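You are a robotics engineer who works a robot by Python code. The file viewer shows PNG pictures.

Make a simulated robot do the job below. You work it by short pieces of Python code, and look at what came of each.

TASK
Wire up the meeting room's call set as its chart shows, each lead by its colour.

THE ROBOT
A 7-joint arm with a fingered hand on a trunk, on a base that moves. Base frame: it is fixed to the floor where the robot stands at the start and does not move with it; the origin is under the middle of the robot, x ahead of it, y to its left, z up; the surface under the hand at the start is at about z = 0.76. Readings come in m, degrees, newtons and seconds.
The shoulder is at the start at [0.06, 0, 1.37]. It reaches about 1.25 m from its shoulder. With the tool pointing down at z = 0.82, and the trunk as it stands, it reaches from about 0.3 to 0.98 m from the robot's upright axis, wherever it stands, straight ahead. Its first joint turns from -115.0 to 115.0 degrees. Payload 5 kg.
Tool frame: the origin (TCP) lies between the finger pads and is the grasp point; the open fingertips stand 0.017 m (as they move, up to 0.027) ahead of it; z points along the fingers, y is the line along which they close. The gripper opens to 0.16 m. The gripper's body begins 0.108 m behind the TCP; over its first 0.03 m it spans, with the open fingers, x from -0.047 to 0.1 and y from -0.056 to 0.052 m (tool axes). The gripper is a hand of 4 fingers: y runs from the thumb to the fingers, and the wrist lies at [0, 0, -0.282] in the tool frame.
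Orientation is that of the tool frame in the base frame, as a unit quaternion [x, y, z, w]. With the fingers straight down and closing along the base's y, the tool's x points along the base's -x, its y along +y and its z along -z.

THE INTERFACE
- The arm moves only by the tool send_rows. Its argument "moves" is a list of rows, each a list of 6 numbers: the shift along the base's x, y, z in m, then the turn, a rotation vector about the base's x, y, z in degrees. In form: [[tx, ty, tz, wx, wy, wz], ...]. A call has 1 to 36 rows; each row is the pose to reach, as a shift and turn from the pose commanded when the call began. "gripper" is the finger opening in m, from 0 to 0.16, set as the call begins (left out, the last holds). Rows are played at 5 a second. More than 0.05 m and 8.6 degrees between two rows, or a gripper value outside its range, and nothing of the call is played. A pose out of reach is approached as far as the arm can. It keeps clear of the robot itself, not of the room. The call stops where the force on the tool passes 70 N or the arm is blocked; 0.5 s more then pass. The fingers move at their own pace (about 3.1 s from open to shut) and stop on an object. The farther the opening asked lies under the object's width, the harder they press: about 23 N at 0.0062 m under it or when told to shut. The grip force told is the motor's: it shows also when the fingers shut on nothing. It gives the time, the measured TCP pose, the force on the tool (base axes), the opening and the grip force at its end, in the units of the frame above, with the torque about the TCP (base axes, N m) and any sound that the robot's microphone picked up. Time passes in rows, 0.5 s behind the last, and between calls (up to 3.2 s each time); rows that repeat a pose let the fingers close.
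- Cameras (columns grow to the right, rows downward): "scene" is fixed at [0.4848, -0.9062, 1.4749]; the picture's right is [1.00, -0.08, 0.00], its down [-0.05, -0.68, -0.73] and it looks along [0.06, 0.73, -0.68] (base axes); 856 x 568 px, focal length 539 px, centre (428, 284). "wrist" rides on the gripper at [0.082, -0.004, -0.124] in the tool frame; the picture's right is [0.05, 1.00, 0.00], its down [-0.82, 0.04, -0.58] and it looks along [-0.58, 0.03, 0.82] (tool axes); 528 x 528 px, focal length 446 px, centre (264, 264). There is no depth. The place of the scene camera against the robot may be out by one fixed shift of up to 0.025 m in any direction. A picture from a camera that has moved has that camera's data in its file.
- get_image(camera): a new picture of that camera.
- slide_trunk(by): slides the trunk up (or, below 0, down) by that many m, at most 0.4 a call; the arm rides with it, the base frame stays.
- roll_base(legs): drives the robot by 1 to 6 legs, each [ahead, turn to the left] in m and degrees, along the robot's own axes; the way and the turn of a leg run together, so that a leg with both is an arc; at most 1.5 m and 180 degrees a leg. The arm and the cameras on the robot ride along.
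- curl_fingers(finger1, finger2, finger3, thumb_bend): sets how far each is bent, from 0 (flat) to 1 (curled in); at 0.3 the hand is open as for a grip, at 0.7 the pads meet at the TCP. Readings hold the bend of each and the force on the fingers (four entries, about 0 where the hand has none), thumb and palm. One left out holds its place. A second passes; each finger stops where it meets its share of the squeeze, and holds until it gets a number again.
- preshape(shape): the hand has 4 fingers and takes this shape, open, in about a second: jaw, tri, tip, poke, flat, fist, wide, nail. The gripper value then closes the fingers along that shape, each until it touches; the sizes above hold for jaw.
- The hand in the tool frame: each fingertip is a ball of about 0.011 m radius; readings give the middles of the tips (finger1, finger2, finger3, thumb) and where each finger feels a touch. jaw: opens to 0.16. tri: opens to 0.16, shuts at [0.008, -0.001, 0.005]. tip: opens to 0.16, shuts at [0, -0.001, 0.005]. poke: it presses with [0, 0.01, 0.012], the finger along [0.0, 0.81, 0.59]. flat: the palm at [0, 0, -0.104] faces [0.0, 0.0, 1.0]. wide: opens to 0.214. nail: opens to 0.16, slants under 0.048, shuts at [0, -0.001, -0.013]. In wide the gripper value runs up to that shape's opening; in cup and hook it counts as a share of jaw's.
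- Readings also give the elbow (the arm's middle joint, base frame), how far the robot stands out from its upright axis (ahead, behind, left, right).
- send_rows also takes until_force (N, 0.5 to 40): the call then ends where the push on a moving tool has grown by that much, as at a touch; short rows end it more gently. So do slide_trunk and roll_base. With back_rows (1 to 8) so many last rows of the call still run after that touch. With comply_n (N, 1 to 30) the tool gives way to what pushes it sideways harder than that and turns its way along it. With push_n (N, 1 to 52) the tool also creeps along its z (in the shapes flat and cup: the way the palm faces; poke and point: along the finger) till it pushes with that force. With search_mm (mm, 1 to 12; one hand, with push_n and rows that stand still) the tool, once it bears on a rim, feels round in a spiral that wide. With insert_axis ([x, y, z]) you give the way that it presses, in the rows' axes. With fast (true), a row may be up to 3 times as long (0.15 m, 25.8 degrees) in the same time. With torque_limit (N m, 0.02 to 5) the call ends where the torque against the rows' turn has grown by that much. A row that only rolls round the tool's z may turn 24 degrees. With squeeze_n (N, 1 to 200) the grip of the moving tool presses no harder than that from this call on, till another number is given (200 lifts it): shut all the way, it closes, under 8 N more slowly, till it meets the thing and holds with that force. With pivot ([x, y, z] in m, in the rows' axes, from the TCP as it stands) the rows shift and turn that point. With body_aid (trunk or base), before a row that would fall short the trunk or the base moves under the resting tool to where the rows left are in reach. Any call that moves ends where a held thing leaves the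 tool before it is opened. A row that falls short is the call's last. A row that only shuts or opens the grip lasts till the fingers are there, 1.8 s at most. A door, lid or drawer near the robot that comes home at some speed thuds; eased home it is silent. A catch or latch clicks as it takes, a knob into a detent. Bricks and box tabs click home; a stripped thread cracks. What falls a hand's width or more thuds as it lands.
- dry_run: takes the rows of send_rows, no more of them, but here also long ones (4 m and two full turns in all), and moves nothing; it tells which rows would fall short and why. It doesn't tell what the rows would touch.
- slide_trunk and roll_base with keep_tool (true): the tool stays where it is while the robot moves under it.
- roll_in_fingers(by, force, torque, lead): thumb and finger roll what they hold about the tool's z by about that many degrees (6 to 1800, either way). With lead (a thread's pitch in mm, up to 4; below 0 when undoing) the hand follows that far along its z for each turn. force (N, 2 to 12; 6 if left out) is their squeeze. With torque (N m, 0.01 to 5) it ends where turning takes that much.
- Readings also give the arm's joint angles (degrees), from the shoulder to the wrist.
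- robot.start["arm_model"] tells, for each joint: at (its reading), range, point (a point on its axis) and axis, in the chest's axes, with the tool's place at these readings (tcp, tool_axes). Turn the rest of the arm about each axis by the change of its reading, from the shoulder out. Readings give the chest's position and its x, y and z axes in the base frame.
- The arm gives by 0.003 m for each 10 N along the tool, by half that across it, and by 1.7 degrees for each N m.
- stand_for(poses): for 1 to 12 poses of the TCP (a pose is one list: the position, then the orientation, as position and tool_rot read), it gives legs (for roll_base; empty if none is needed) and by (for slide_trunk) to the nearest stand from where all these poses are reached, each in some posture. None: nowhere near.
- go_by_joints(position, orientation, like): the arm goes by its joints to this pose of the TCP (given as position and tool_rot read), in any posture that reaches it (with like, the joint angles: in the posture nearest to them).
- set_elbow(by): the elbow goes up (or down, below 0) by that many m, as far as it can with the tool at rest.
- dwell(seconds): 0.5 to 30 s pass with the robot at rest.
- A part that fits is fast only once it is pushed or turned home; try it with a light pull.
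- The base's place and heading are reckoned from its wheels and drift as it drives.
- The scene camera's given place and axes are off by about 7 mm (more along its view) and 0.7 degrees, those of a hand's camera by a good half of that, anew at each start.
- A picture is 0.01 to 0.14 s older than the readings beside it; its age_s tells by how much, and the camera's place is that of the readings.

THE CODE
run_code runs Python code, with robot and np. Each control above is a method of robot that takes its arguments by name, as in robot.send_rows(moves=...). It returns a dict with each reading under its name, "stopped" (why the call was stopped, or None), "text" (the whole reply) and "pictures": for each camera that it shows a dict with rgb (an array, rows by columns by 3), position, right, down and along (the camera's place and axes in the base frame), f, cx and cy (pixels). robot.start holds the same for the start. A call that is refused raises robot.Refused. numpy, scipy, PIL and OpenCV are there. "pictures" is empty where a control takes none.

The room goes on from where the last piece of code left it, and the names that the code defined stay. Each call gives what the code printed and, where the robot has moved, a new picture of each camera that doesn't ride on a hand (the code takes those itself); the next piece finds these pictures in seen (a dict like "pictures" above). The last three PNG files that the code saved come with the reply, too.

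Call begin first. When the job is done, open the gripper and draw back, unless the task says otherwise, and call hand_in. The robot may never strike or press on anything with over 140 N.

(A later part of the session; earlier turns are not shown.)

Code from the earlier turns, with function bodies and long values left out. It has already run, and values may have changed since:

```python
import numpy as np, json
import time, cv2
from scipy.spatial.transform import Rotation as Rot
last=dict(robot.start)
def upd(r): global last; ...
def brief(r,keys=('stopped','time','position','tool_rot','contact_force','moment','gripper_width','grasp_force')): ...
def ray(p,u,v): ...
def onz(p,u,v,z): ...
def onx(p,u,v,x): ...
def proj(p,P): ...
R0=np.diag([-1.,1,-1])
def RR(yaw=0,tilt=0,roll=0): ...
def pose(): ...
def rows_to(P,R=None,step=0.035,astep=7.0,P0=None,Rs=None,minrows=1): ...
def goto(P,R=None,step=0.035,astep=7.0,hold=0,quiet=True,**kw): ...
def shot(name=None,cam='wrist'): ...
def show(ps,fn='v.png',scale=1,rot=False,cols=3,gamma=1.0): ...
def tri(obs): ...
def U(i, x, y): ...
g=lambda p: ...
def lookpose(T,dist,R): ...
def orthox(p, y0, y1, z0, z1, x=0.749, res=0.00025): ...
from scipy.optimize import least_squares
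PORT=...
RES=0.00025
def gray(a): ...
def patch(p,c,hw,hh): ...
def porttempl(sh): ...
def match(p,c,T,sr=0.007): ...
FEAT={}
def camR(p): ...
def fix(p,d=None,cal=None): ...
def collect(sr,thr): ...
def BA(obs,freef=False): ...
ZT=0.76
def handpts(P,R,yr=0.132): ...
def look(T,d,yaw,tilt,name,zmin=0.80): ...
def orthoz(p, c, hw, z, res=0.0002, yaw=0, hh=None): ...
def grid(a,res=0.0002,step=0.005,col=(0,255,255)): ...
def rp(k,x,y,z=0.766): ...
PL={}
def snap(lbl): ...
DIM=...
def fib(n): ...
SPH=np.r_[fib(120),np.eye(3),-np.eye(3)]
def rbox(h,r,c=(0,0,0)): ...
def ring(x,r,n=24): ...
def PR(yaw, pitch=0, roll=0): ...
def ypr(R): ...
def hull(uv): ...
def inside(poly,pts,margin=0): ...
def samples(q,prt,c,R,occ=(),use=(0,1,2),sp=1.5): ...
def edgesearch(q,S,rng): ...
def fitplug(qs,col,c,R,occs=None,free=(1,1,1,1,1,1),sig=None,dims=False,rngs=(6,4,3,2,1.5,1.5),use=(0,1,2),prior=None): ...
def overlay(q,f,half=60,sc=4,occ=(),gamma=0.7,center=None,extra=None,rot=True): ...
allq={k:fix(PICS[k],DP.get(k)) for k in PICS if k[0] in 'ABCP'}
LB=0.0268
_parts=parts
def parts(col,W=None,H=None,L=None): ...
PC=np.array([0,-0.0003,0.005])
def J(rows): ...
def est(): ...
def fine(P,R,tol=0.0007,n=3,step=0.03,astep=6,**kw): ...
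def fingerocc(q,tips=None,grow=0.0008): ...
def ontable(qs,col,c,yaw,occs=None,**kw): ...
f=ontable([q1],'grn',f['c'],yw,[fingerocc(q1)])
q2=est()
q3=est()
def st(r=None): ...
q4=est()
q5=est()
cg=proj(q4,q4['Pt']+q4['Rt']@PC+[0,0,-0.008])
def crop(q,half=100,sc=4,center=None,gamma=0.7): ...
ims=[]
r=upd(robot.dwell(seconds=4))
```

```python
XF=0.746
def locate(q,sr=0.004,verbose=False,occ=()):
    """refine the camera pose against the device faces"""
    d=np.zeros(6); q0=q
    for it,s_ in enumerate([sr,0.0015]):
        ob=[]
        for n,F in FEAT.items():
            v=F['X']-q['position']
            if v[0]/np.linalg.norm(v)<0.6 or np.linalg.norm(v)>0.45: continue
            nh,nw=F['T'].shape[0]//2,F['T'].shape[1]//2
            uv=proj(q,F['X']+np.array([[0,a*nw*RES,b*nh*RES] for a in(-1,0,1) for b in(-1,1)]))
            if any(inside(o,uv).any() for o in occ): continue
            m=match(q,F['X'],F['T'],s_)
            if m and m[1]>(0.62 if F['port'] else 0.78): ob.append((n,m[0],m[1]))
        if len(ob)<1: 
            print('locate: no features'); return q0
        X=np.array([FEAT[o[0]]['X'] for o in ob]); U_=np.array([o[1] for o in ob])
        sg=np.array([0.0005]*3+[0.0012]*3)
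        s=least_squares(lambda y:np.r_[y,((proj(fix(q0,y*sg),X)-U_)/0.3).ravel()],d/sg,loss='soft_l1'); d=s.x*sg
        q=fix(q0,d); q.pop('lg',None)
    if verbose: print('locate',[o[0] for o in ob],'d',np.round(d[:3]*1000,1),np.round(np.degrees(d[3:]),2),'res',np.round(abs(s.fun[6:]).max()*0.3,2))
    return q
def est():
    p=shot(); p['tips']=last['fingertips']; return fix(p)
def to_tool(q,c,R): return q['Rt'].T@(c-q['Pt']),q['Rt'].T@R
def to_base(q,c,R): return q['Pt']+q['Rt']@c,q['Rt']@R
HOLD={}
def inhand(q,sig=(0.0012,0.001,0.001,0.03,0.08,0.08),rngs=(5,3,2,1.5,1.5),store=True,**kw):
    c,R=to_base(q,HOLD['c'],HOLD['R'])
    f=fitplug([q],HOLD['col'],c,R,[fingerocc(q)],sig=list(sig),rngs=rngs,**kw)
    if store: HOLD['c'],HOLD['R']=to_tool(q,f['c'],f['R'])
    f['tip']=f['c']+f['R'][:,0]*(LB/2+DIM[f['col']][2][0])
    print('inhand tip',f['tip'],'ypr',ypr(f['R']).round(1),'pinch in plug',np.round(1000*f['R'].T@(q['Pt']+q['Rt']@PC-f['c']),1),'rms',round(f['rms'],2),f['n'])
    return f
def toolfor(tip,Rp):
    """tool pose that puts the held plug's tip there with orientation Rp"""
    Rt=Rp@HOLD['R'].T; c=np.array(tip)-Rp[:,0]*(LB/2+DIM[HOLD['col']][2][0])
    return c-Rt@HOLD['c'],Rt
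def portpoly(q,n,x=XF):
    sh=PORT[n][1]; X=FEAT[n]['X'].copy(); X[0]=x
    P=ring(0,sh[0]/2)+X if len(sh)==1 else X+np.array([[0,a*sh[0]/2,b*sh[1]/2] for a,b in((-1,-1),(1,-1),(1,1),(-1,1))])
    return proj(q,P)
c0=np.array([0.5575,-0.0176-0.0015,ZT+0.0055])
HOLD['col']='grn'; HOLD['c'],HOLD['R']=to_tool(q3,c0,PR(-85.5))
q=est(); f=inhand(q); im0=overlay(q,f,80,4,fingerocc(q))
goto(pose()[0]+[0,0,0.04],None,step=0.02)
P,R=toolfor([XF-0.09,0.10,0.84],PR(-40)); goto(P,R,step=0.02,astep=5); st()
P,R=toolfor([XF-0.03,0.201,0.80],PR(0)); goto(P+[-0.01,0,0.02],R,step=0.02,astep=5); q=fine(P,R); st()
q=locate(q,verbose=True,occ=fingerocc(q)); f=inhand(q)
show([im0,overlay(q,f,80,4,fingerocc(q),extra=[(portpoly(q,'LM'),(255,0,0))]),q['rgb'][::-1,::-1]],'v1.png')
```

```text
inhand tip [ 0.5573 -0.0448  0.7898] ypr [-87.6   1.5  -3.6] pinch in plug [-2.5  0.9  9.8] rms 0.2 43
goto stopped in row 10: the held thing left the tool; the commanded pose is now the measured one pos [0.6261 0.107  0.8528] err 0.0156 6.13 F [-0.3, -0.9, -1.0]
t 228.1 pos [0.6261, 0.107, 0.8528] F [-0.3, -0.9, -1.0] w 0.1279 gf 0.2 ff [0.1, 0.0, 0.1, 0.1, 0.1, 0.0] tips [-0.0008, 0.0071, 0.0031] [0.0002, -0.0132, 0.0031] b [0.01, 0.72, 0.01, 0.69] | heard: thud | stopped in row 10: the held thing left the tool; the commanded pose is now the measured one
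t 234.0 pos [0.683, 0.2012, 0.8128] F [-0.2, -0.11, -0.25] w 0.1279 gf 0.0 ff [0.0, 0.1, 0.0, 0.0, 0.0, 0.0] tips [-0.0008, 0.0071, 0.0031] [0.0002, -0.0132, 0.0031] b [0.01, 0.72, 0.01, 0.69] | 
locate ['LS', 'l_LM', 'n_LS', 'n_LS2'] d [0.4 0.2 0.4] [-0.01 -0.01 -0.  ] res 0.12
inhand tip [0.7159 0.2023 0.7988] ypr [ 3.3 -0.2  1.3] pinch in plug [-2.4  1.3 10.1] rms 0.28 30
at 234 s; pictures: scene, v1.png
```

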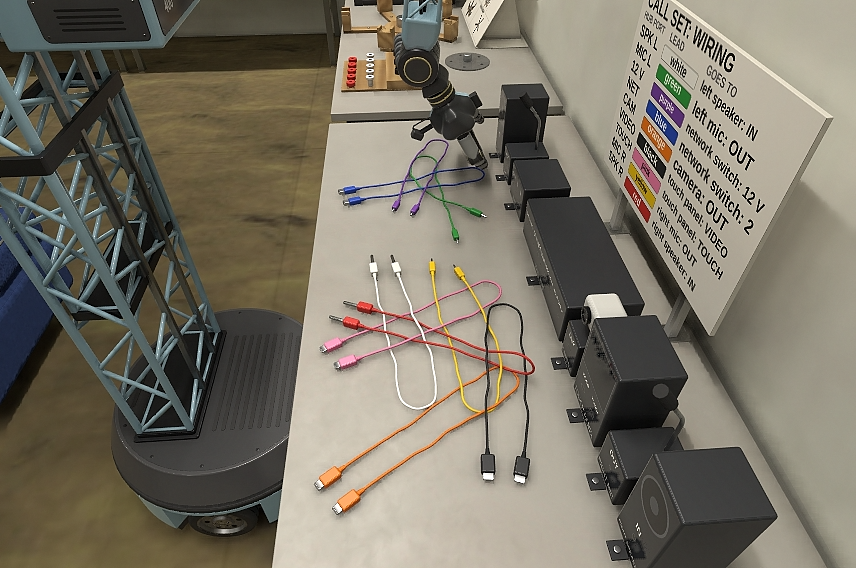

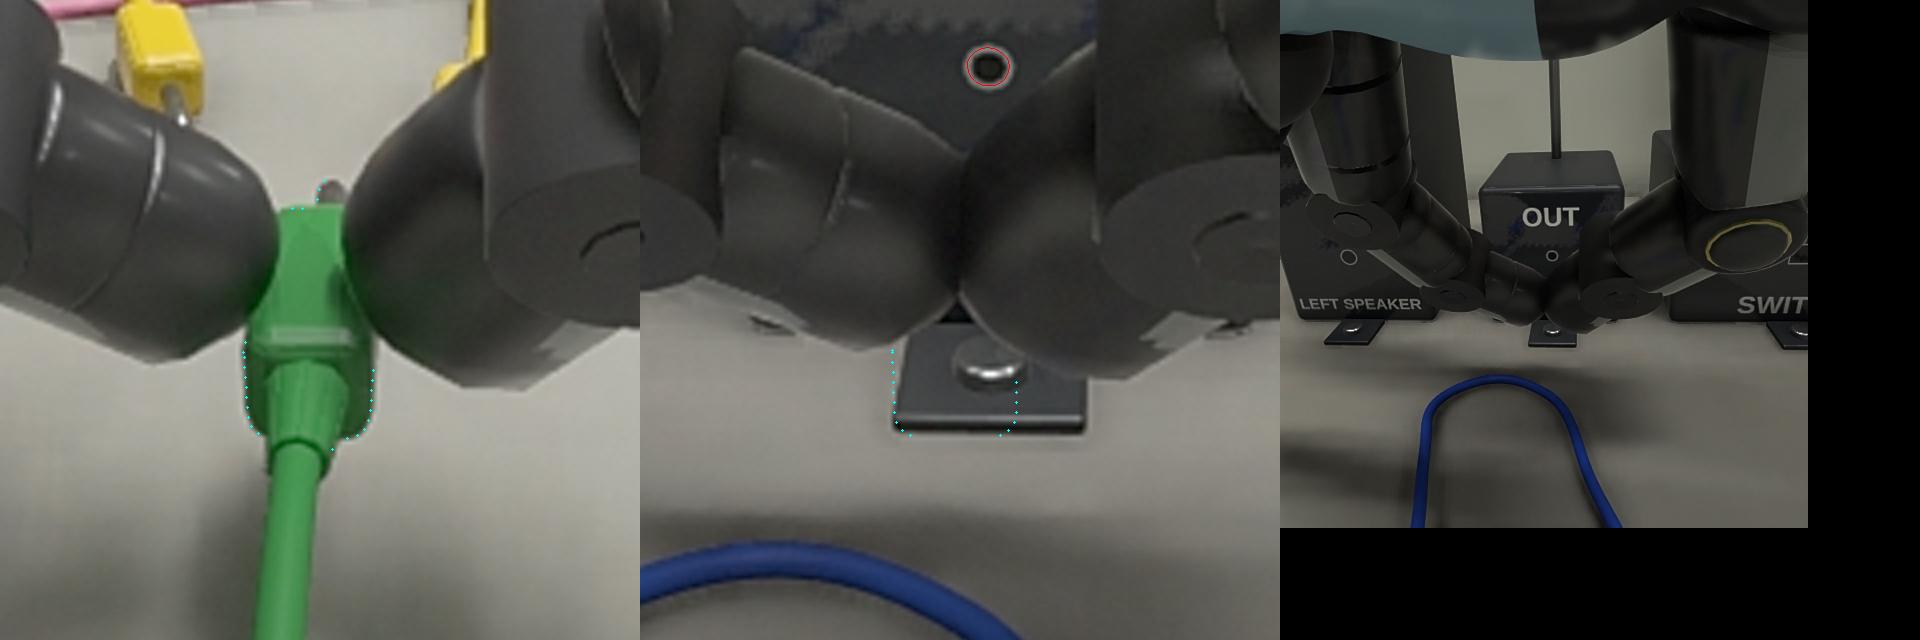

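```python
class Stop(Exception): pass
_goto=goto
def goto(P,R=None,**kw):
    r=_goto(P,R,**kw)
    if r['stopped'] and 'until_force' not in kw: st(r); raise Stop(r['stopped'])
    return r
def rel(d,n=None,step=0.002,hold=0,w=(0,0,0),**kw):
    d=np.array(d,float); w=np.array(w,float); n=n or int(max(1,np.ceil(np.linalg.norm(d)/step),np.ceil(np.linalg.norm(w)/5)))
    rows=[np.r_[d,w]*i/n for i in range(1,n+1)]; rows+=[rows[-1]]*hold
    return upd(robot.send_rows(moves=J(rows),**kw))
def still(n=3,**kw): return upd(robot.send_rows(moves=[[0]*6]*n,**kw))
goto([0.60,0.15,0.95],RR(0,15))
upd(robot.preshape(shape='nail')); still(12,gripper=0.022,squeeze_n=200)
goto([0.52,-0.68,0.95],RR(0,0))
r=upd(robot.set_elbow(by=0.2))
for tl,rl in [(0,0),(0,-3),(20,4),(30,6)]:
    R=RR(0,tl,rl); fine(np.array([0.52,-0.70,ZT+0.026])-R@[0,0,-0.012],R)
    r=rel([0,0,-0.018],step=0.0015,until_force=3)
    q=est(); print(tl,rl,'tip heights mm',np.round(((np.array(last['fingertips'])@q['Rt'].T+q['Pt'])[:,2]-ZT)*1000,1)); st()
    rel([0,0,0.02],step=0.01)
```

```text
0 0 tip heights mm [15.1 11.6 14.4 13.7]
t 256.0 pos [0.521, -0.7005, 0.7606] F [-0.1, 0.8, 1.5] w 0.0221 gf 0.0 ff [0.0, 0.3, 0.0, 0.0, 1.0, 0.1] tips [-0.0007, 0.022, -0.0119] [-0.0005, -0.0238, -0.0141] b [0.0, 0.7, 0.01, 0.55] | touch: [-, -, -, [-0.0005, -0.0244, -0.0009]] | stopped in row 12: the force on the tool changed by as much as was asked; the commanded pose now lies on the row's line, as far along as the tool got
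0 -3 tip heights mm [ 7.4 10.  10.1 14.7]
t 263.3 pos [0.5206, -0.7003, 0.7595] F [0.0, 1.6, 2.2] w 0.0216 gf 0.0 ff [2.2, 0.4, 0.3, 0.1, 0.0, 0.0] tips [0.0003, 0.0217, -0.011] [-0.0005, -0.0238, -0.0141] b [0.01, 0.7, 0.01, 0.55] | touch: [[0.031, 0.123, -0.0039], [-0.0003, 0.0226, -0.0011], -, -] | stopped in row 12: the force on the tool changed by as much as was asked; the commanded pose now lies on the row's line, as far along as the tool got
20 4 tip heights mm [11.4 13.5 34.  13.8]
t 271.4 pos [0.5248, -0.7001, 0.7622] F [0.0, 0.6, 2.4] w 0.0215 gf 0.1 ff [0.1, 0.0, 0.0, 0.0, 1.8, 0.1] tips [0.0003, 0.0217, -0.011] [0.0, -0.023, -0.0143] b [0.03, 0.7, 0.01, 0.55] | touch: [-, -, -, [0.0076, -0.0251, -0.0025]] | stopped in row 12: the force on the tool changed by as much as was asked; the commanded pose now lies on the row's line, as far along as the tool got
30 6 tip heights mm [13.4 16.2 45.  14.2]
t 278.5 pos [0.5266, -0.7004, 0.7642] F [0.0, -0.2, 2.1] w 0.0223 gf 0.0 ff [0.1, 0.1, 0.0, 0.0, 1.1, 0.0] tips [0.0003, 0.0217, -0.011] [0.0002, -0.0241, -0.0141] b [0.03, 0.7, 0.01, 0.55] | touch: [-, -, -, [0.0084, -0.0248, -0.0018]] | stopped in row 10: the force on the tool changed by as much as was asked; the commanded pose now lies on the row's line, as far along as the tool got
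at 279 s; pictures: scene
```

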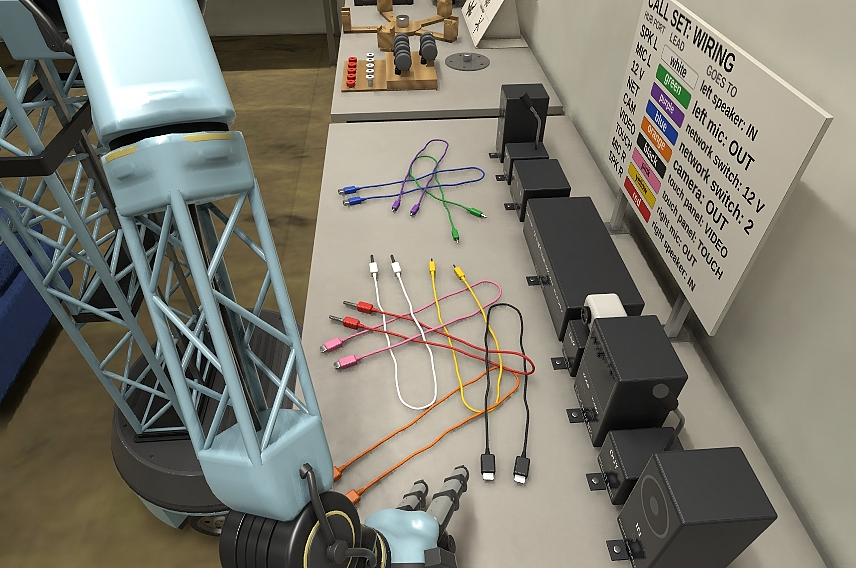

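```python
PCS={'tip':np.array([0,-0.0003,0.005]),'nail':np.array([0,0.0,-0.0128])}
def fingerocc(q,tips=None,grow=0.0003):
    tips=np.array(tips if tips is not None else q.get('tips',last['fingertips'])); out=[]
    nail=tips[1][2]<-0.003
    for t,r,dv in [(tips[1],0.011,np.array([0,0.96,-0.28]) if nail else np.array([0,0.78,-0.63])),(tips[3],0.013,np.array([0,-0.93,-0.36]) if nail else np.array([0,-0.55,-0.83]))]:
        P=np.r_[SPH*(r+grow)+t,SPH*(r+0.002)+t+dv*0.026,SPH*(r+0.002)+t+dv*0.04]
        uv=proj(q,P@q['Rt'].T+q['Pt']); out.append(uv[hull(uv)])
    return out
def tipsb(q): return np.array(q['tips'])@q['Rt'].T+q['Pt']
goto([0.47,-0.62,0.90],RR(-70,10),step=0.03); goto([0.43,-0.56,0.86],RR(-145,10),step=0.03,hold=3); print(last['joint angles'])
qa=est()
PC=PCS['nail']
R=RR(-145.4,22,4); G=PL['org2'][0]+PR(-145.4)@[-0.006,0,0]; G[2]=ZT+0.0137
still(3,gripper=0.027)
q1=fine(G+[0,0,0.015]-R@PC,R)
f=fitplug([q1,allq['Porg'],qa],'org',[*PL['org2'][0][:2],ZT+0.005],PR(-145.4),[fingerocc(q1),(),fingerocc(qa)],sig=[0.005,0.005,0.002,0.01,0.01,0.15],dims=True)
print(f['c'],ypr(f['R']),f['L'],f['W'],f['H'],f['rms'])
show([overlay(q1,f,70,4,fingerocc(q1)),overlay(qa,f,70,4,fingerocc(qa)),q1['rgb'][::-1,::-1]],'v1.png')
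```

```text
goto None pos [ 0.473  -0.619   0.8997] err 0.0032 0.28 F [-0.5, 0.2, -0.3]
[17.8, 78.8, -48.9, 95.8, -109.1, -41.1, 136.0]
[ 0.3986 -0.5727  0.7667] [-143.0621   -2.3615    5.6291] 0.028 0.016145365358790024 0.012565040729194267 0.26656635873782036
at 288 s; pictures: scene, v1.png
```

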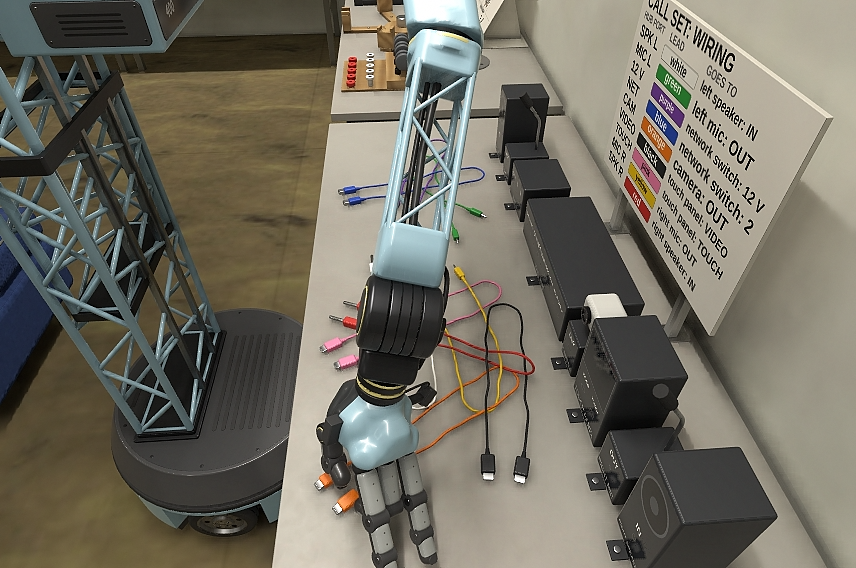

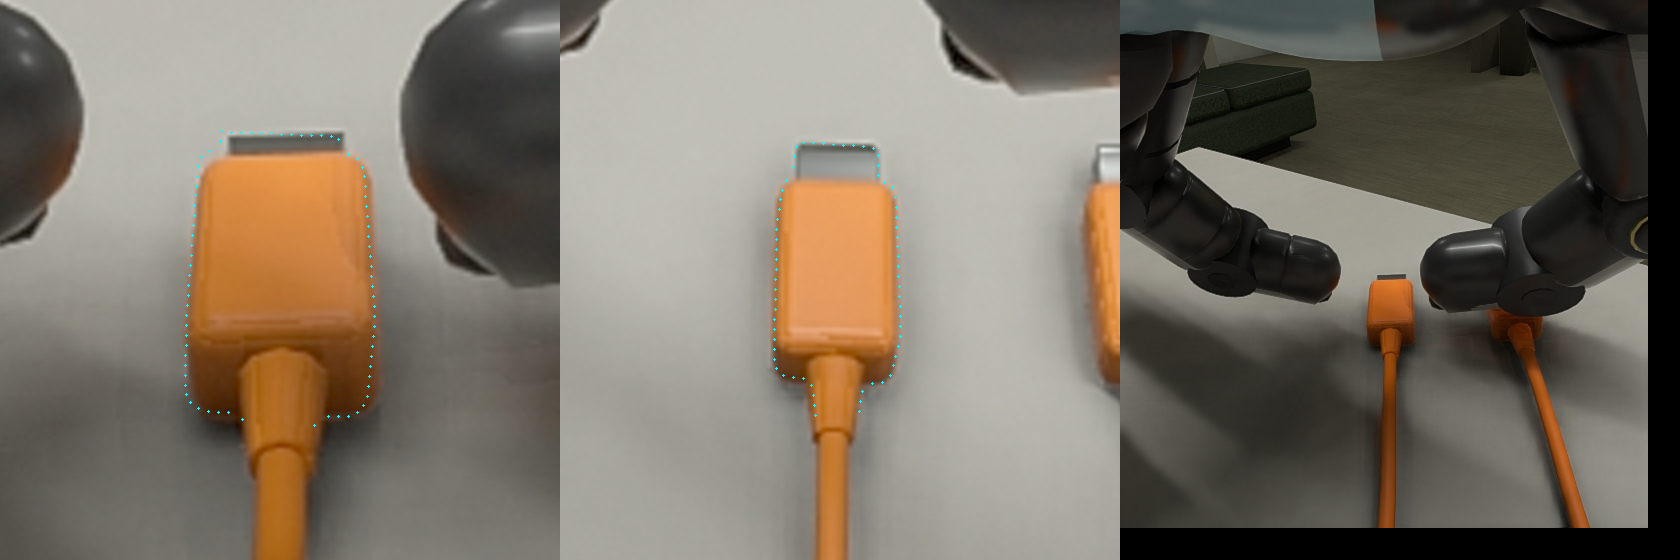

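```python
def parts(col,W=None,H=None,L=None): return _parts(col,W,H,L or LB)
def fitplug(qs,col,c,R,occs=None,sig=None,dims=False,rngs=(6,4,3,2,1.5,1.5),use=(0,1,2),prior=None,c_init=None,R_init=None):
    c0=np.array(c,float);R0_=np.array(R); W,H=DIM[col][:2]; nq=len(qs)
    sg=np.r_[np.array(sig if sig is not None else [0.01]*3+[0.3]*3,float),[0.002 if dims else 1e-7]*3,np.full(3*nq,0.0004 if nq>1 else 1e-7)]
    x=np.zeros(len(sg))
    if c_init is not None: x[:3]=R0_.T@(c_init-c0)
    if R_init is not None: x[3:6]=Rot.from_matrix(R0_.T@R_init).as_rotvec()
    def stt(x): return c0+R0_@x[:3],R0_@Rot.from_rotvec(x[3:6]).as_matrix(),parts(col,W+x[6],H+x[7],LB+x[8])
    for rng in rngs:
        c,R,prt=stt(x); data=[]
        for i,q in enumerate(qs):
            S=samples(q,prt,c+x[9+3*i:12+3*i],R,occs[i] if occs else (),use)
            if len(S)<5: continue
            e,w=edgesearch(q,S,rng); data.append((i,q,np.array([s[0] for s in S]),np.array([s[1] for s in S]),np.array([s[2] for s in S]),np.array([s[3] for s in S]),np.array([s[5] for s in S]),e,w))
        def res(y):
            x=y*sg; c,R,prt=stt(x); off=np.cumsum([0]+[len(p) for p in prt]); A=np.concatenate(prt); r=[]
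            for i,q,k,a,b,t,n,e,w in data:
                P=A[off[k]+a]*(1-t[:,None])+A[off[k]+b]*t[:,None]
                r.append(((proj(q,P@R.T+c+x[9+3*i:12+3*i])-e)*n).sum(1)*w*np.where(k==0,1,0.7))
            r=np.concatenate(r); s0=max(0.4,rng/5); r=np.sign(r)*np.sqrt(np.log1p((r/s0)**2))*s0/0.6
            return np.r_[y,r,prior(c,R,W+x[6],H+x[7]) if prior else []]
        s=least_squares(res,x/sg,max_nfev=10); x=s.x*sg
    c,R,prt=stt(x); sd=np.sqrt(np.diag(np.linalg.pinv(s.jac.T@s.jac)))*sg
    return dict(c=c,R=R,W=W+x[6],H=H+x[7],L=LB+x[8],rms=float(np.sqrt(np.mean(s.fun[len(sg):]**2))*0.6),sd=sd,n=len(s.fun)-len(sg),col=col,cost=s.cost)
tbl=lambda c,R,W,H:[(c[2]-H/2-ZT)/0.0002]
f=fitplug([q1,allq['Porg'],qa],'org',[*PL['org2'][0][:2],ZT+0.005],PR(-145.4),[fingerocc(q1),(),fingerocc(qa)],sig=[0.005,0.005,0.002,0.003,0.003,0.15],dims=True,prior=tbl)
print(f['c'],ypr(f['R']),f['L'],f['W'],f['H'],f['rms'])
ims=[overlay(q,f,60,3,o) for q,o in ((q1,fingerocc(q1)),(qa,fingerocc(qa)),(allq['Porg'],()))]; forg=f
for n in ['yel1','yel2','grn1','blk1','blk2','wht1','wht2','pur1','pur2','red1','red2','blu1','blu2','pnk1','pnk2']:
    c,yw=PL[n]; c=c.copy(); c[2]=ZT+DIM[n[:3]][1]/2
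    ks=[k for k,q in allq.items() if (c-q['position'])@q['along']>0.05 and 40<proj(q,c)[0]<488 and 35<proj(q,c)[1]<400][-5:]
    f=fitplug([allq[k] for k in ks],n[:3],c,PR(yw),dims=True,sig=[0.004]*3+[0.003,0.003,0.1],prior=tbl,rngs=(4,3,2,1.5,1.5))
    print(n,ks,f['c'],ypr(f['R']).round(1),'LWH',np.round([f['L'],f['W'],f['H']],4),round(f['rms'],2),f['sd'][[6,7]])
    PL[n]=(f['c'],ypr(f['R'])[0])
    if n in('blk1','wht2','pur2','red2','blu2','pnk2','blu1'): ims.append(overlay(allq[ks[-1]],f,60,3))
show(ims,'v1.png',cols=5)
```

```text
[ 0.3987 -0.5728  0.7657] [-144.1926    0.0847    0.0172] 0.026217313962065628 0.016484283332080817 0.011234024843336408 0.17126681191131957
yel1 ['C7', 'C9', 'C11', 'C12', 'Pyel'] [ 0.5965 -0.1379  0.7657] [108.6   0.   -0. ] LWH [0.0266 0.0111 0.0111] 0.2 [0.0001 0.0001]
yel2 ['C6', 'C7', 'C11', 'C12', 'Pyel'] [ 0.5456 -0.1179  0.7655] [88.3 -0.   0. ] LWH [0.0264 0.0113 0.011 ] 0.17 [0.0001 0.0003]
grn1 ['C5', 'C6', 'C7', 'C11', 'Pyel'] [ 0.6019 -0.0186  0.7656] [-85.3   0.   -0. ] LWH [0.0268 0.0116 0.011 ] 0.21 [0.0001 0.0002]
blk1 ['A0', 'A1', 'Pblk'] [ 0.6367 -0.5434  0.7655] [-109.6   -0.    -0. ] LWH [0.0271 0.0194 0.011 ] 0.14 [0.0004 0.0006]
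blk2 ['A0', 'A1', 'Pblk'] [ 0.5904 -0.5358  0.7657] [-96.9  -0.   -0. ] LWH [0.0272 0.0192 0.0113] 0.16 [0.0003 0.0006]
wht1 ['A2', 'A3', 'Pwht', 'Pyel'] [ 0.4758 -0.1185  0.767 ] [101.2  -0.   -0.1] LWH [0.027  0.0145 0.0142] 0.24 [0.0001 0.0003]
wht2 ['Pwht'] [ 0.433  -0.1165  0.7656] [97.3 -0.  -0. ] LWH [0.0279 0.0134 0.0113] 0.29 [0.0004 0.0012]
pur1 ['A3', 'A4', 'Ppur'] [0.521  0.0799 0.7654] [-111.2   -0.     0. ] LWH [0.0269 0.0117 0.0107] 0.15 [0.0002 0.0005]
pur2 ['A3', 'A4', 'Ppur'] [0.4807 0.1001 0.7653] [-108.7    0.    -0. ] LWH [0.027  0.0117 0.0106] 0.16 [0.0001 0.0006]
red1 ['Ppnk'] [ 0.4158 -0.2184  0.7672] [156.   0.   0.] LWH [0.0273 0.0142 0.0144] 0.16 [0.0002 0.0003]
red2 ['Ppnk'] [ 0.3918 -0.2539  0.7671] [154.8   0.   -0. ] LWH [0.0267 0.0142 0.0143] 0.12 [0.0002 0.0004]
blu1 ['Pblu'] [0.3753 0.166  0.7659] [-164.5    0.     0. ] LWH [0.0274 0.0143 0.0118] 0.22 [0.0002 0.0013]
blu2 ['Pblu'] [0.3876 0.1214 0.7664] [-164.4   -0.     0. ] LWH [0.0265 0.0143 0.0128] 0.1 [0.0002 0.0006]
pnk1 ['Ppnk'] [ 0.3631 -0.2999  0.7655] [-152.4    0.    -0. ] LWH [0.0258 0.0167 0.0109] 0.15 [0.0003 0.0009]
pnk2 ['Ppnk'] [ 0.3891 -0.3387  0.7659] [-162.7   -0.    -0. ] LWH [0.0256 0.0164 0.0118] 0.16 [0.0002 0.0005]
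at 288 s; pictures: v1.png
```

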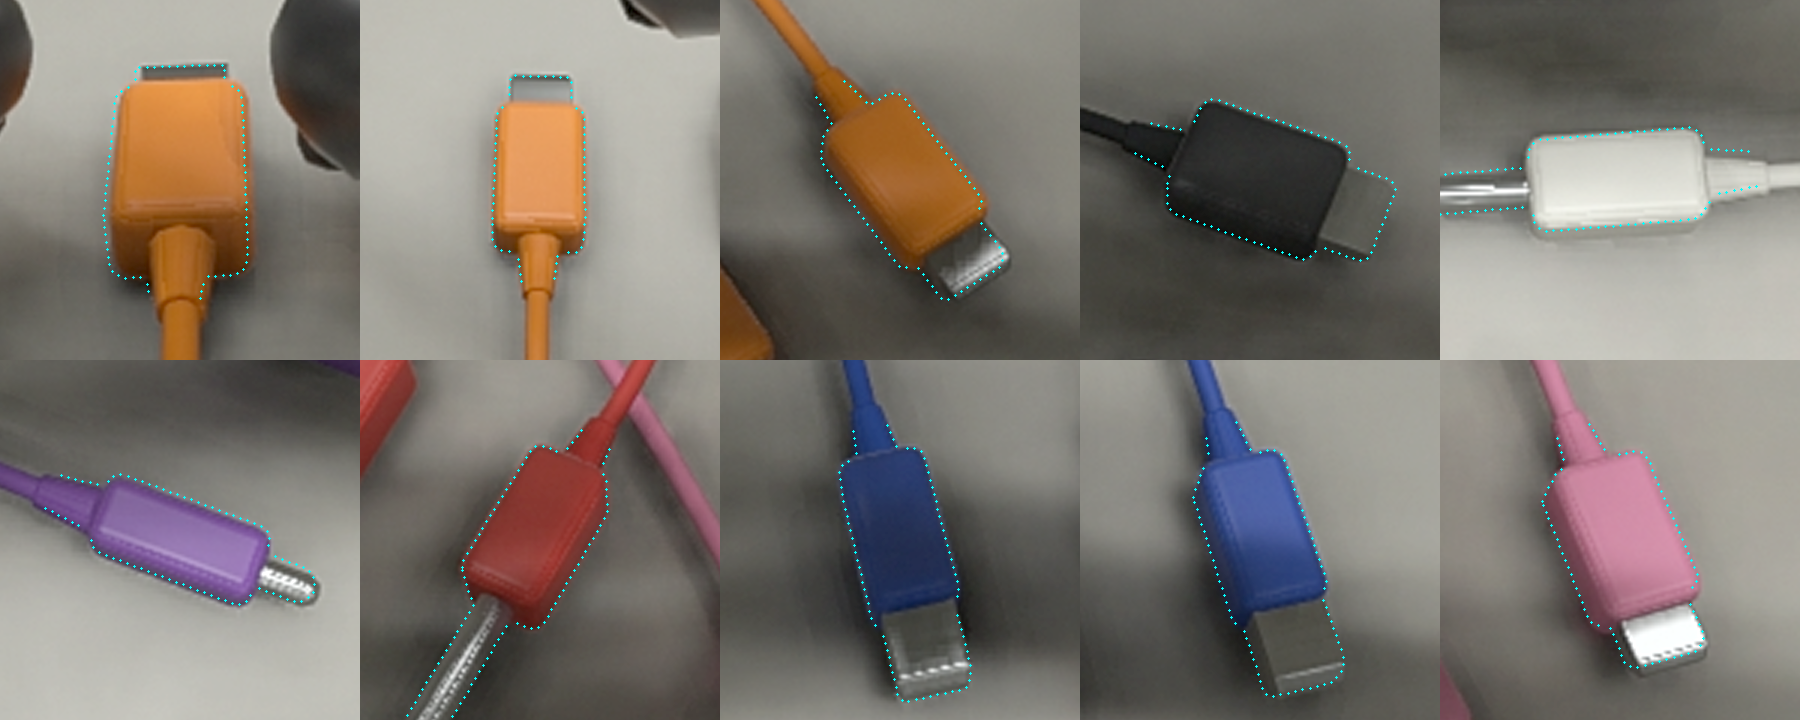

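```python
LB=0.0266
DIM['yel'][:2]=[0.0113,0.011]; DIM['pur'][:2]=[0.0115,0.011]; DIM['red'][:2]=[0.0143,0.0143]; DIM['blk'][:2]=[0.0193,0.011]; DIM['org'][:2]=[0.0164,0.011]; DIM['blu'][:2]=[0.0143,0.0128]
def ontable(qs,col,c,yaw,occs=None,**kw):
    c=np.array([c[0],c[1],ZT+DIM[col][1]/2])
    f=fitplug(qs,col,c,PR(yaw),occs,sig=[0.004,0.004,0.0004,0.005,0.005,0.12],**kw)
    print(col,f['c'],ypr(f['R']).round(1),'rms',round(f['rms'],2),f['n']); return f
def inhand(q,sig=(0.0015,0.001,0.001,0.04,0.08,0.08),rngs=(5,3,2,1.5,1.5),store=True,**kw):
    c,R=to_base(q,HOLD['c'],HOLD['R'])
    f=fitplug([q],HOLD['col'],c,R,[fingerocc(q)],sig=list(sig),rngs=rngs,**kw)
    ct,Rt=to_tool(q,f['c'],f['R'])
    if store: HOLD['c'],HOLD['R']=ct,Rt
    f['tip']=f['c']+f['R'][:,0]*(LB/2+DIM[f['col']][2][0]); tb=tipsb(q)
    print('inhand tip',f['tip'],'ypr',ypr(f['R']).round(1),'rel hand',ypr(R0@Rt).round(1),'balls in plug',np.round(1000*(tb[[1,3]]-f['c'])@f['R'],1).tolist(),'rms',round(f['rms'],2),f['n'])
    return f
q1=est(); f=ontable([q1],'org',forg['c'],-144.2,[fingerocc(q1)])
yw=ypr(f['R'])[0]; R=RR(yw,22,4); G=f['c']+PR(yw)@[-0.006,0,0]; G[2]=ZT+0.0137
q1=fine(G+[0,0,0.008]-R@PC,R)
r=rel([0,0,-0.012],step=0.0015,until_force=3); st(); q2=est(); print((tipsb(q2)[:,2]-ZT)*1000)
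f=ontable([q2],'org',f['c'],yw,[fingerocc(q2)])
HOLD['col']='org'; HOLD['c'],HOLD['R']=to_tool(q2,f['c'],f['R'])
still(8,gripper=0.012,squeeze_n=200); st()
q3=est(); f3=inhand(q3)
rel([0,0,0.012],step=0.003,hold=3); st()
q4=est(); f4=inhand(q4)
show([overlay(q,f_,70,3,fingerocc(q)) for q,f_ in((q2,f),(q3,f3),(q4,f4))],'v1.png')
```

```text
org [ 0.398  -0.5725  0.7657] [-144.1   -0.1    0. ] rms 0.16 136
t 292.8 pos [0.3982, -0.5731, 0.7725] F [-0.7, -0.3, 5.1] w 0.0267 gf 0.1 ff [0.0, 0.0, 0.0, 0.0, 6.0, 0.0] tips [-0.0001, 0.0233, -0.0116] [0.0, -0.0287, -0.0123] b [0.03, 0.69, 0.01, 0.53] | touch: [-, -, -, [0.0048, -0.0386, -0.0039]] | stopped in row 3: the force on the tool changed by as much as was asked; the commanded pose now lies on the row's line, as far along as the tool got
[20.9774 24.7908 45.5336 22.0014]
org [ 0.3983 -0.573   0.7656] [-144.1    0.     0.1] rms 0.16 137
t 295.5 pos [0.3967, -0.5734, 0.772] F [-0.02, 0.09, 1.36] w 0.0117 gf 0.1 ff [0.0, 0.0, 0.0, 0.0, 0.1, 0.0] tips [0.0001, 0.0163, -0.0126] [0.0004, -0.0192, -0.014] b [0.01, 0.72, 0.07, 0.58] | 
inhand tip [ 0.3775 -0.5853  0.7654] ypr [-145.1    0.6    0.9] rel hand [ -1.2 -21.3  -4.1] balls in plug [[-5.5, 17.1, 18.9], [-5.6, -18.4, 17.9]] rms 0.19 110
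t 297.3 pos [0.3978, -0.5731, 0.7817] F [-0.11, -0.38, 0.12] w 0.0117 gf 0.1 ff [0.0, 0.0, 0.1, 0.1, 0.0, 0.0] tips [0.0001, 0.0163, -0.0126] [0.0004, -0.0192, -0.014] b [0.01, 0.72, 0.06, 0.58] | 
inhand tip [ 0.3785 -0.5844  0.776 ] ypr [-143.6    1.3    1.7] rel hand [  0.5 -20.7  -2.7] balls in plug [[-4.2, 19.1, 19.4], [-5.3, -16.4, 18.9]] rms 0.13 109
at 297 s; pictures: scene, v1.png
```

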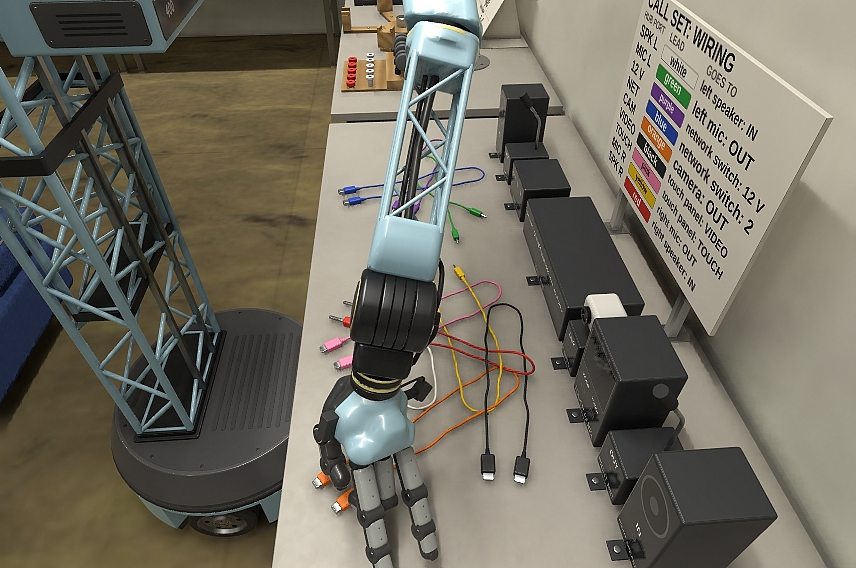

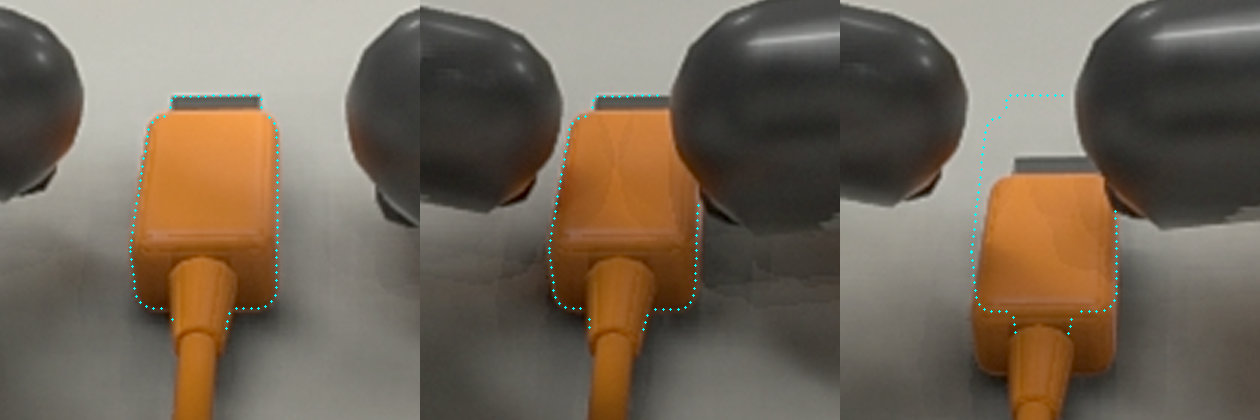

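```python
rel([0,0,0.03],step=0.01)
upd(robot.preshape(shape='tip')); still(16,gripper=0.022); PC=PCS['tip']
R=RR(yw,32,0); G=f['c']+PR(yw)@[-0.006,0.001,0]; G[2]=ZT+0.016
q1=fine(G+[0,0,0.012]-R@PC,R)
f=ontable([q1],'org',f['c'],yw,[fingerocc(q1)])
r=rel([0,0,-0.016],step=0.0015,until_force=3); st(); q2=est(); print((tipsb(q2)[:,2]-ZT)*1000)
f=ontable([q2],'org',f['c'],yw,[fingerocc(q2)])
HOLD['col']='org'; HOLD['c'],HOLD['R']=to_tool(q2,f['c'],f['R'])
still(8,gripper=0.010,squeeze_n=200); st()
q3=est(); f3=inhand(q3)
rel([0,0,0.010],step=0.003,hold=3); st()
q4=est(); f4=inhand(q4)
show([overlay(q,f_,70,3,fingerocc(q)) for q,f_ in((q2,f),(q3,f3),(q4,f4))],'v1.png')
```

```text
org [ 0.3969 -0.5719  0.7659] [-145.3   -0.1   -0. ] rms 0.18 115
t 311.8 pos [0.4056, -0.5685, 0.7801] F [-0.9, 1.5, 1.6] w 0.0228 gf 0.0 ff [0.0, 0.1, 0.0, 0.0, 1.3, 0.1] tips [0.0001, 0.0221, 0.0061] [-0.0002, -0.0244, 0.0042] b [0.02, 0.65, 0.01, 0.65] | touch: [-, -, -, [0.0081, -0.0271, 0.0194]] | stopped in row 10: the force on the tool changed by as much as was asked; the commanded pose now lies on the row's line, as far along as the tool got
[16.428  14.616  47.9608 16.5466]
org [ 0.3973 -0.5716  0.7659] [-145.5   -0.1   -0. ] rms 0.17 108
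t 314.3 pos [0.4055, -0.5687, 0.7808] F [0.71, -0.86, 1.65] w 0.0119 gf 7.5 ff [3.6, 7.5, 0.0, 0.0, 7.2, 0.0] tips [0.0003, 0.0154, 0.0065] [0.0001, -0.017, 0.0041] b [0.15, 0.67, 0.18, 0.67] | touch: [[0.035, 0.1093, 0.005], [0.0021, 0.009, 0.0092], -, [0.0016, -0.0077, 0.0087]]
inhand tip [ 0.3811 -0.5859  0.7665] ypr [-138.7   -0.4    1.3] rel hand [  6.4 -32.2   4.1] balls in plug [[-2.6, 19.1, 8.2], [-6.8, -13.0, 10.7]] rms 0.22 57
t 315.8 pos [0.4046, -0.5692, 0.7894] F [0.22, 0.08, -0.05] w 0.0125 gf 4.6 ff [0.0, 3.3, 0.0, 0.0, 3.1, 0.0] tips [0.0006, 0.017, 0.0066] [0.0001, -0.0179, 0.004] b [0.21, 0.67, 0.15, 0.67] | touch: [-, [0.0018, 0.0083, 0.0094], -, [0.0027, -0.0081, 0.008]]
inhand tip [ 0.3814 -0.5875  0.7751] ypr [-135.4   -1.3    2.1] rel hand [ 10.5 -32.9   7.9] balls in plug [[-1.8, 20.4, 7.2], [-8.1, -13.8, 10.9]] rms 0.25 63
at 316 s; pictures: scene, v1.png
```

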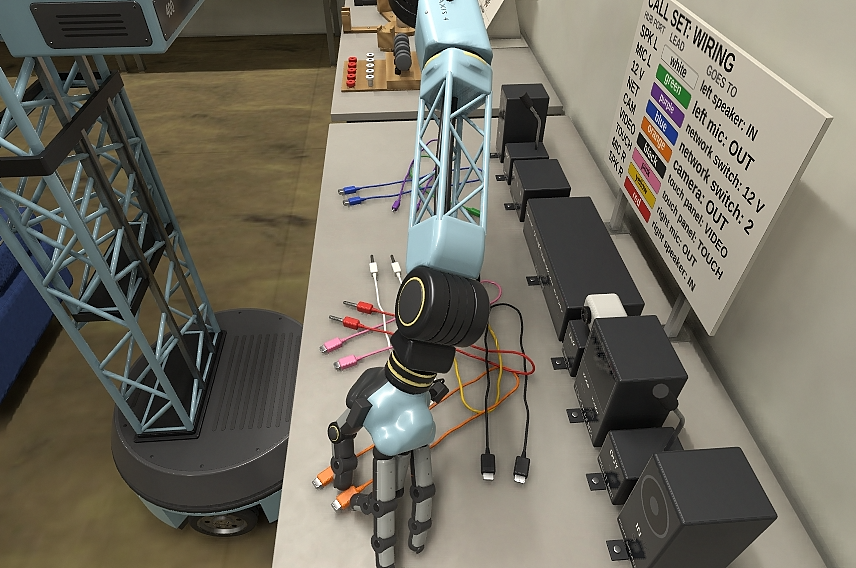

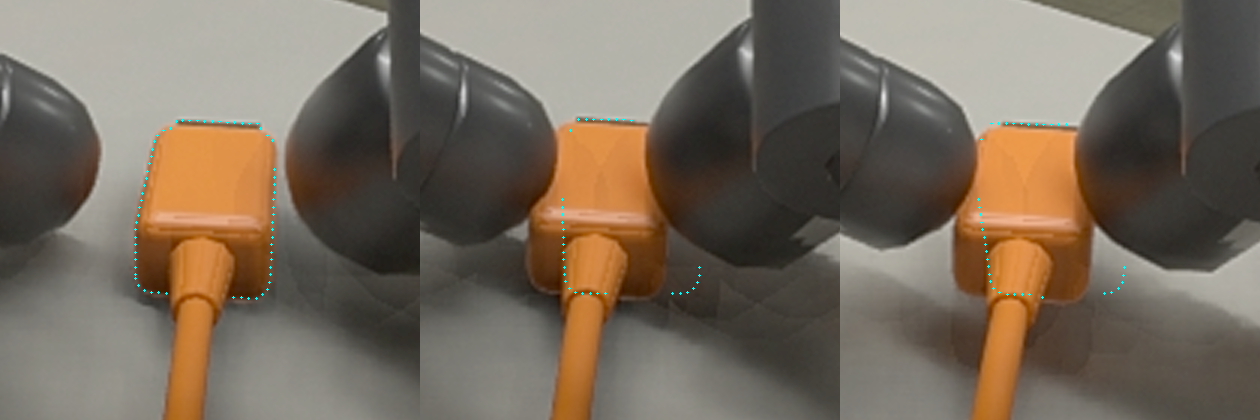

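```python
def recentre(q):
    t=np.array(q['tips']); ymid=0.5*((t[1][1]-0.011)+(t[3][1]+0.0125))
    c=HOLD['c'].copy(); c[1]=ymid+HOLD['R'][1,0]*((c-PC)@HOLD['R'][:,0]); HOLD['c']=c
HOLD['c'],HOLD['R']=to_tool(q2,f['c'],f['R']); recentre(q4)
ims=[]
def chk(lbl=''):
    q=est(); f=inhand(q); a=overlay(q,f,60,3,fingerocc(q),center=proj(q,q['Pt']+q['Rt']@(PC+[0.004,0,0.006])))
    cv2.putText(a,'%s %.1fN'%(lbl,last['finger forces'][1]),(5,20),0,0.6,(255,255,0),2); ims.append(a); return q,f
chk('0')
def pivot_to(G,R,**kw): return goto(np.array(G)-R@PC,R,**kw)
G=pose()[0]+pose()[1]@PC
still(8,gripper=0.0,squeeze_n=12); st(); chk('sq12')
pivot_to(G+[0.04,-0.03,0.005],RR(yw,32),step=0.01,hold=2); st(); chk('move')
pivot_to(G+[0.06,-0.04,0.005],RR(yw+35,32),step=0.01,astep=3,hold=2); st(); chk('turn')
pivot_to(G+[0.04,-0.03,0.005],RR(yw,32),step=0.02,astep=6,hold=2); st(); chk('back')
show(ims,'v1.png',cols=5)
```

```text
inhand tip [ 0.3801 -0.586   0.775 ] ypr [-146.5   -0.4   -0. ] rel hand [ -2.8 -32.4  -1.3] balls in plug [[-5.4, 17.1, 8.3], [-4.9, -17.8, 10.9]] rms 0.15 61
t 317.6 pos [0.4046, -0.5692, 0.7894] F [-0.05, 0.02, 0.01] w 0.0124 gf 5.5 ff [0.0, 4.4, 0.1, 0.1, 4.0, 0.1] tips [0.0006, 0.017, 0.0066] [0.0001, -0.0179, 0.004] b [0.24, 0.67, 0.14, 0.67] | touch: [-, [0.0022, 0.0087, 0.0082], -, [0.0025, -0.0082, 0.0086]]
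inhand tip [ 0.3801 -0.5861  0.7751] ypr [-146.4   -0.3    0.2] rel hand [ -2.7 -32.4  -1.1] balls in plug [[-5.4, 17.2, 8.3], [-5.0, -17.7, 10.9]] rms 0.16 61
t 319.3 pos [0.4454, -0.5983, 0.7953] F [0.16, -0.09, -0.08] w 0.0124 gf 5.9 ff [0.0, 4.1, 0.0, 0.1, 3.8, 0.0] tips [0.0006, 0.017, 0.0066] [0.0001, -0.0179, 0.004] b [0.24, 0.67, 0.14, 0.67] | touch: [-, [0.0013, 0.0094, 0.0085], -, [0.0019, -0.0081, 0.0076]]
inhand tip [ 0.4207 -0.615   0.781 ] ypr [-146.3    0.1    0.4] rel hand [ -2.5 -32.1  -0.7] balls in plug [[-5.2, 17.2, 8.2], [-4.9, -17.7, 11.0]] rms 0.14 61
goto stopped in row 7: the held thing left the tool; the commanded pose is now the measured one pos [ 0.452  -0.602   0.7949] err 0.013 21.28 F [-0.2, 0.0, -0.9]
t 321.0 pos [0.452, -0.602, 0.7949] F [-0.2, 0.0, -0.9] w 0.0002 gf 1.5 ff [0.1, 0.1, 0.1, 0.0, 0.0, 0.0] tips [0.0004, 0.01, 0.0068] [-0.0002, -0.0128, 0.004] b [0.02, 0.7, 0.03, 0.7] | stopped in row 7: the held thing left the tool; the commanded pose is now the measured one
Traceback (most recent call last):
  File "code28", line 15, in <module>
    pivot_to(G+[0.06,-0.04,0.005],RR(yw+35,32),step=0.01,astep=3,hold=2); st(); chk('turn')
    ~~~~~~~~^^^^^^^^^^^^^^^^^^^^^^^^^^^^^^^^^^^^^^^^^^^^^^^^^^^^^^^^^^^^
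  File "code28", line 11, in pivot_to
    def pivot_to(G,R,**kw): return goto(np.array(G)-R@PC,R,**kw)
                                   ~~~~^^^^^^^^^^^^^^^^^^^^^^^^^
  File "code23", line 6, in goto
    if r['stopped'] and 'until_force' not in kw: st(r); raise Stop(r['stopped'])
                                                        ^^^^^^^^^^^^^^^^^^^^^^^^
Stop: stopped in row 7: the held thing left the tool; the commanded pose is now the measured one
at 321 s; pictures: scene
```

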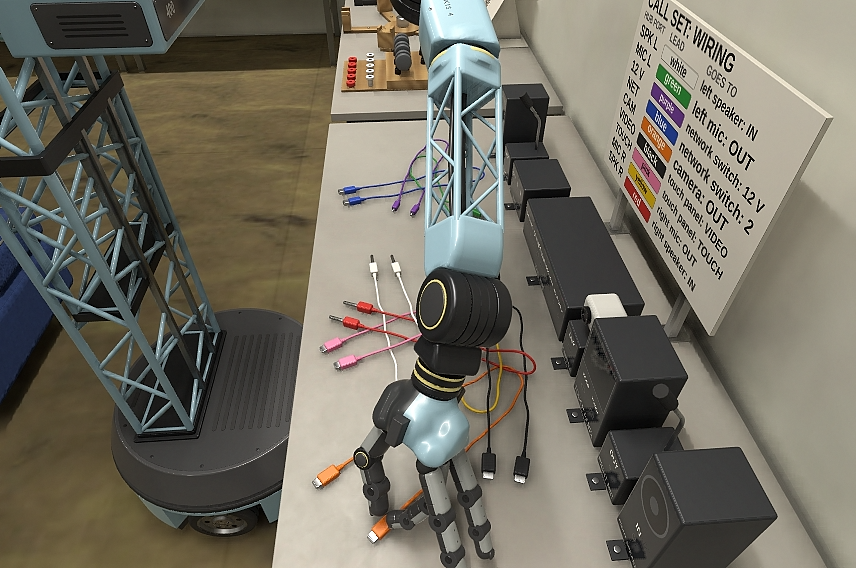

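```python
rel([0,0,0.05],step=0.015)
upd(robot.preshape(shape='nail')); still(16,gripper=0.027,squeeze_n=200); PC=PCS['nail']
sc=shot(cam='scene')
def findcolor(q,col,near,rad=0.05):
    """rough body centre and axis from colour, on the table"""
    res=0.0005; a=orthoz(q,near,rad,ZT+0.007,res=res); hsv=cv2.cvtColor(a,cv2.COLOR_RGB2HSV).astype(int); h,s,v=hsv[...,0],hsv[...,1],hsv[...,2]
    m={'org':(abs(h-13)<7)&(s>120),'grn':(abs(h-64)<18)&(s>90),'yel':(abs(h-25)<6)&(s>130),'red':((h<5)|(h>174))&(s>130),'pnk':(abs(h-167)<9)&(s>60)&(s<150),'pur':(abs(h-138)<12)&(s>80),'blu':(abs(h-113)<10)&(s>100),'blk':(v<75)&(s<70),'wht':(v>205)&(s<30)}[col].astype(np.uint8)
    o=cv2.morphologyEx(m,cv2.MORPH_OPEN,cv2.getStructuringElement(cv2.MORPH_ELLIPSE,(19,19)))
    n,lab,stats,cen=cv2.connectedComponentsWithStats(o); N=a.shape[0]//2
    i=1+np.argmin(np.hypot(*(cen[1:]-N).T)); ys,xs=np.nonzero(lab==i); P=np.stack([near[0]+(N-ys)*res,near[1]+(N-xs)*res],1)
    c=P.mean(0); w,V=np.linalg.eigh(np.cov(P.T)); return c,np.degrees(np.arctan2(V[1,1],V[0,1]))
R=RR(-135,10); goto(np.array([0.45,-0.60,0.83]),R,hold=3); q=est()
c,yw=findcolor(q,'org',[0.445,-0.605]); yw=(yw+135+90)%180-90-135; print(c,yw)
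f=ontable([q],'org',c,yw,[fingerocc(q)])
show([overlay(q,f,70,3,fingerocc(q)),q['rgb'][::-1,::-1]],'v1.png')
```

```text
[ 0.4438 -0.6104] -137.54000331320157
org [ 0.4431 -0.6109  0.7659] [-138.7    0.2   -0. ] rms 0.14 129
at 330 s; pictures: scene, v1.png
```

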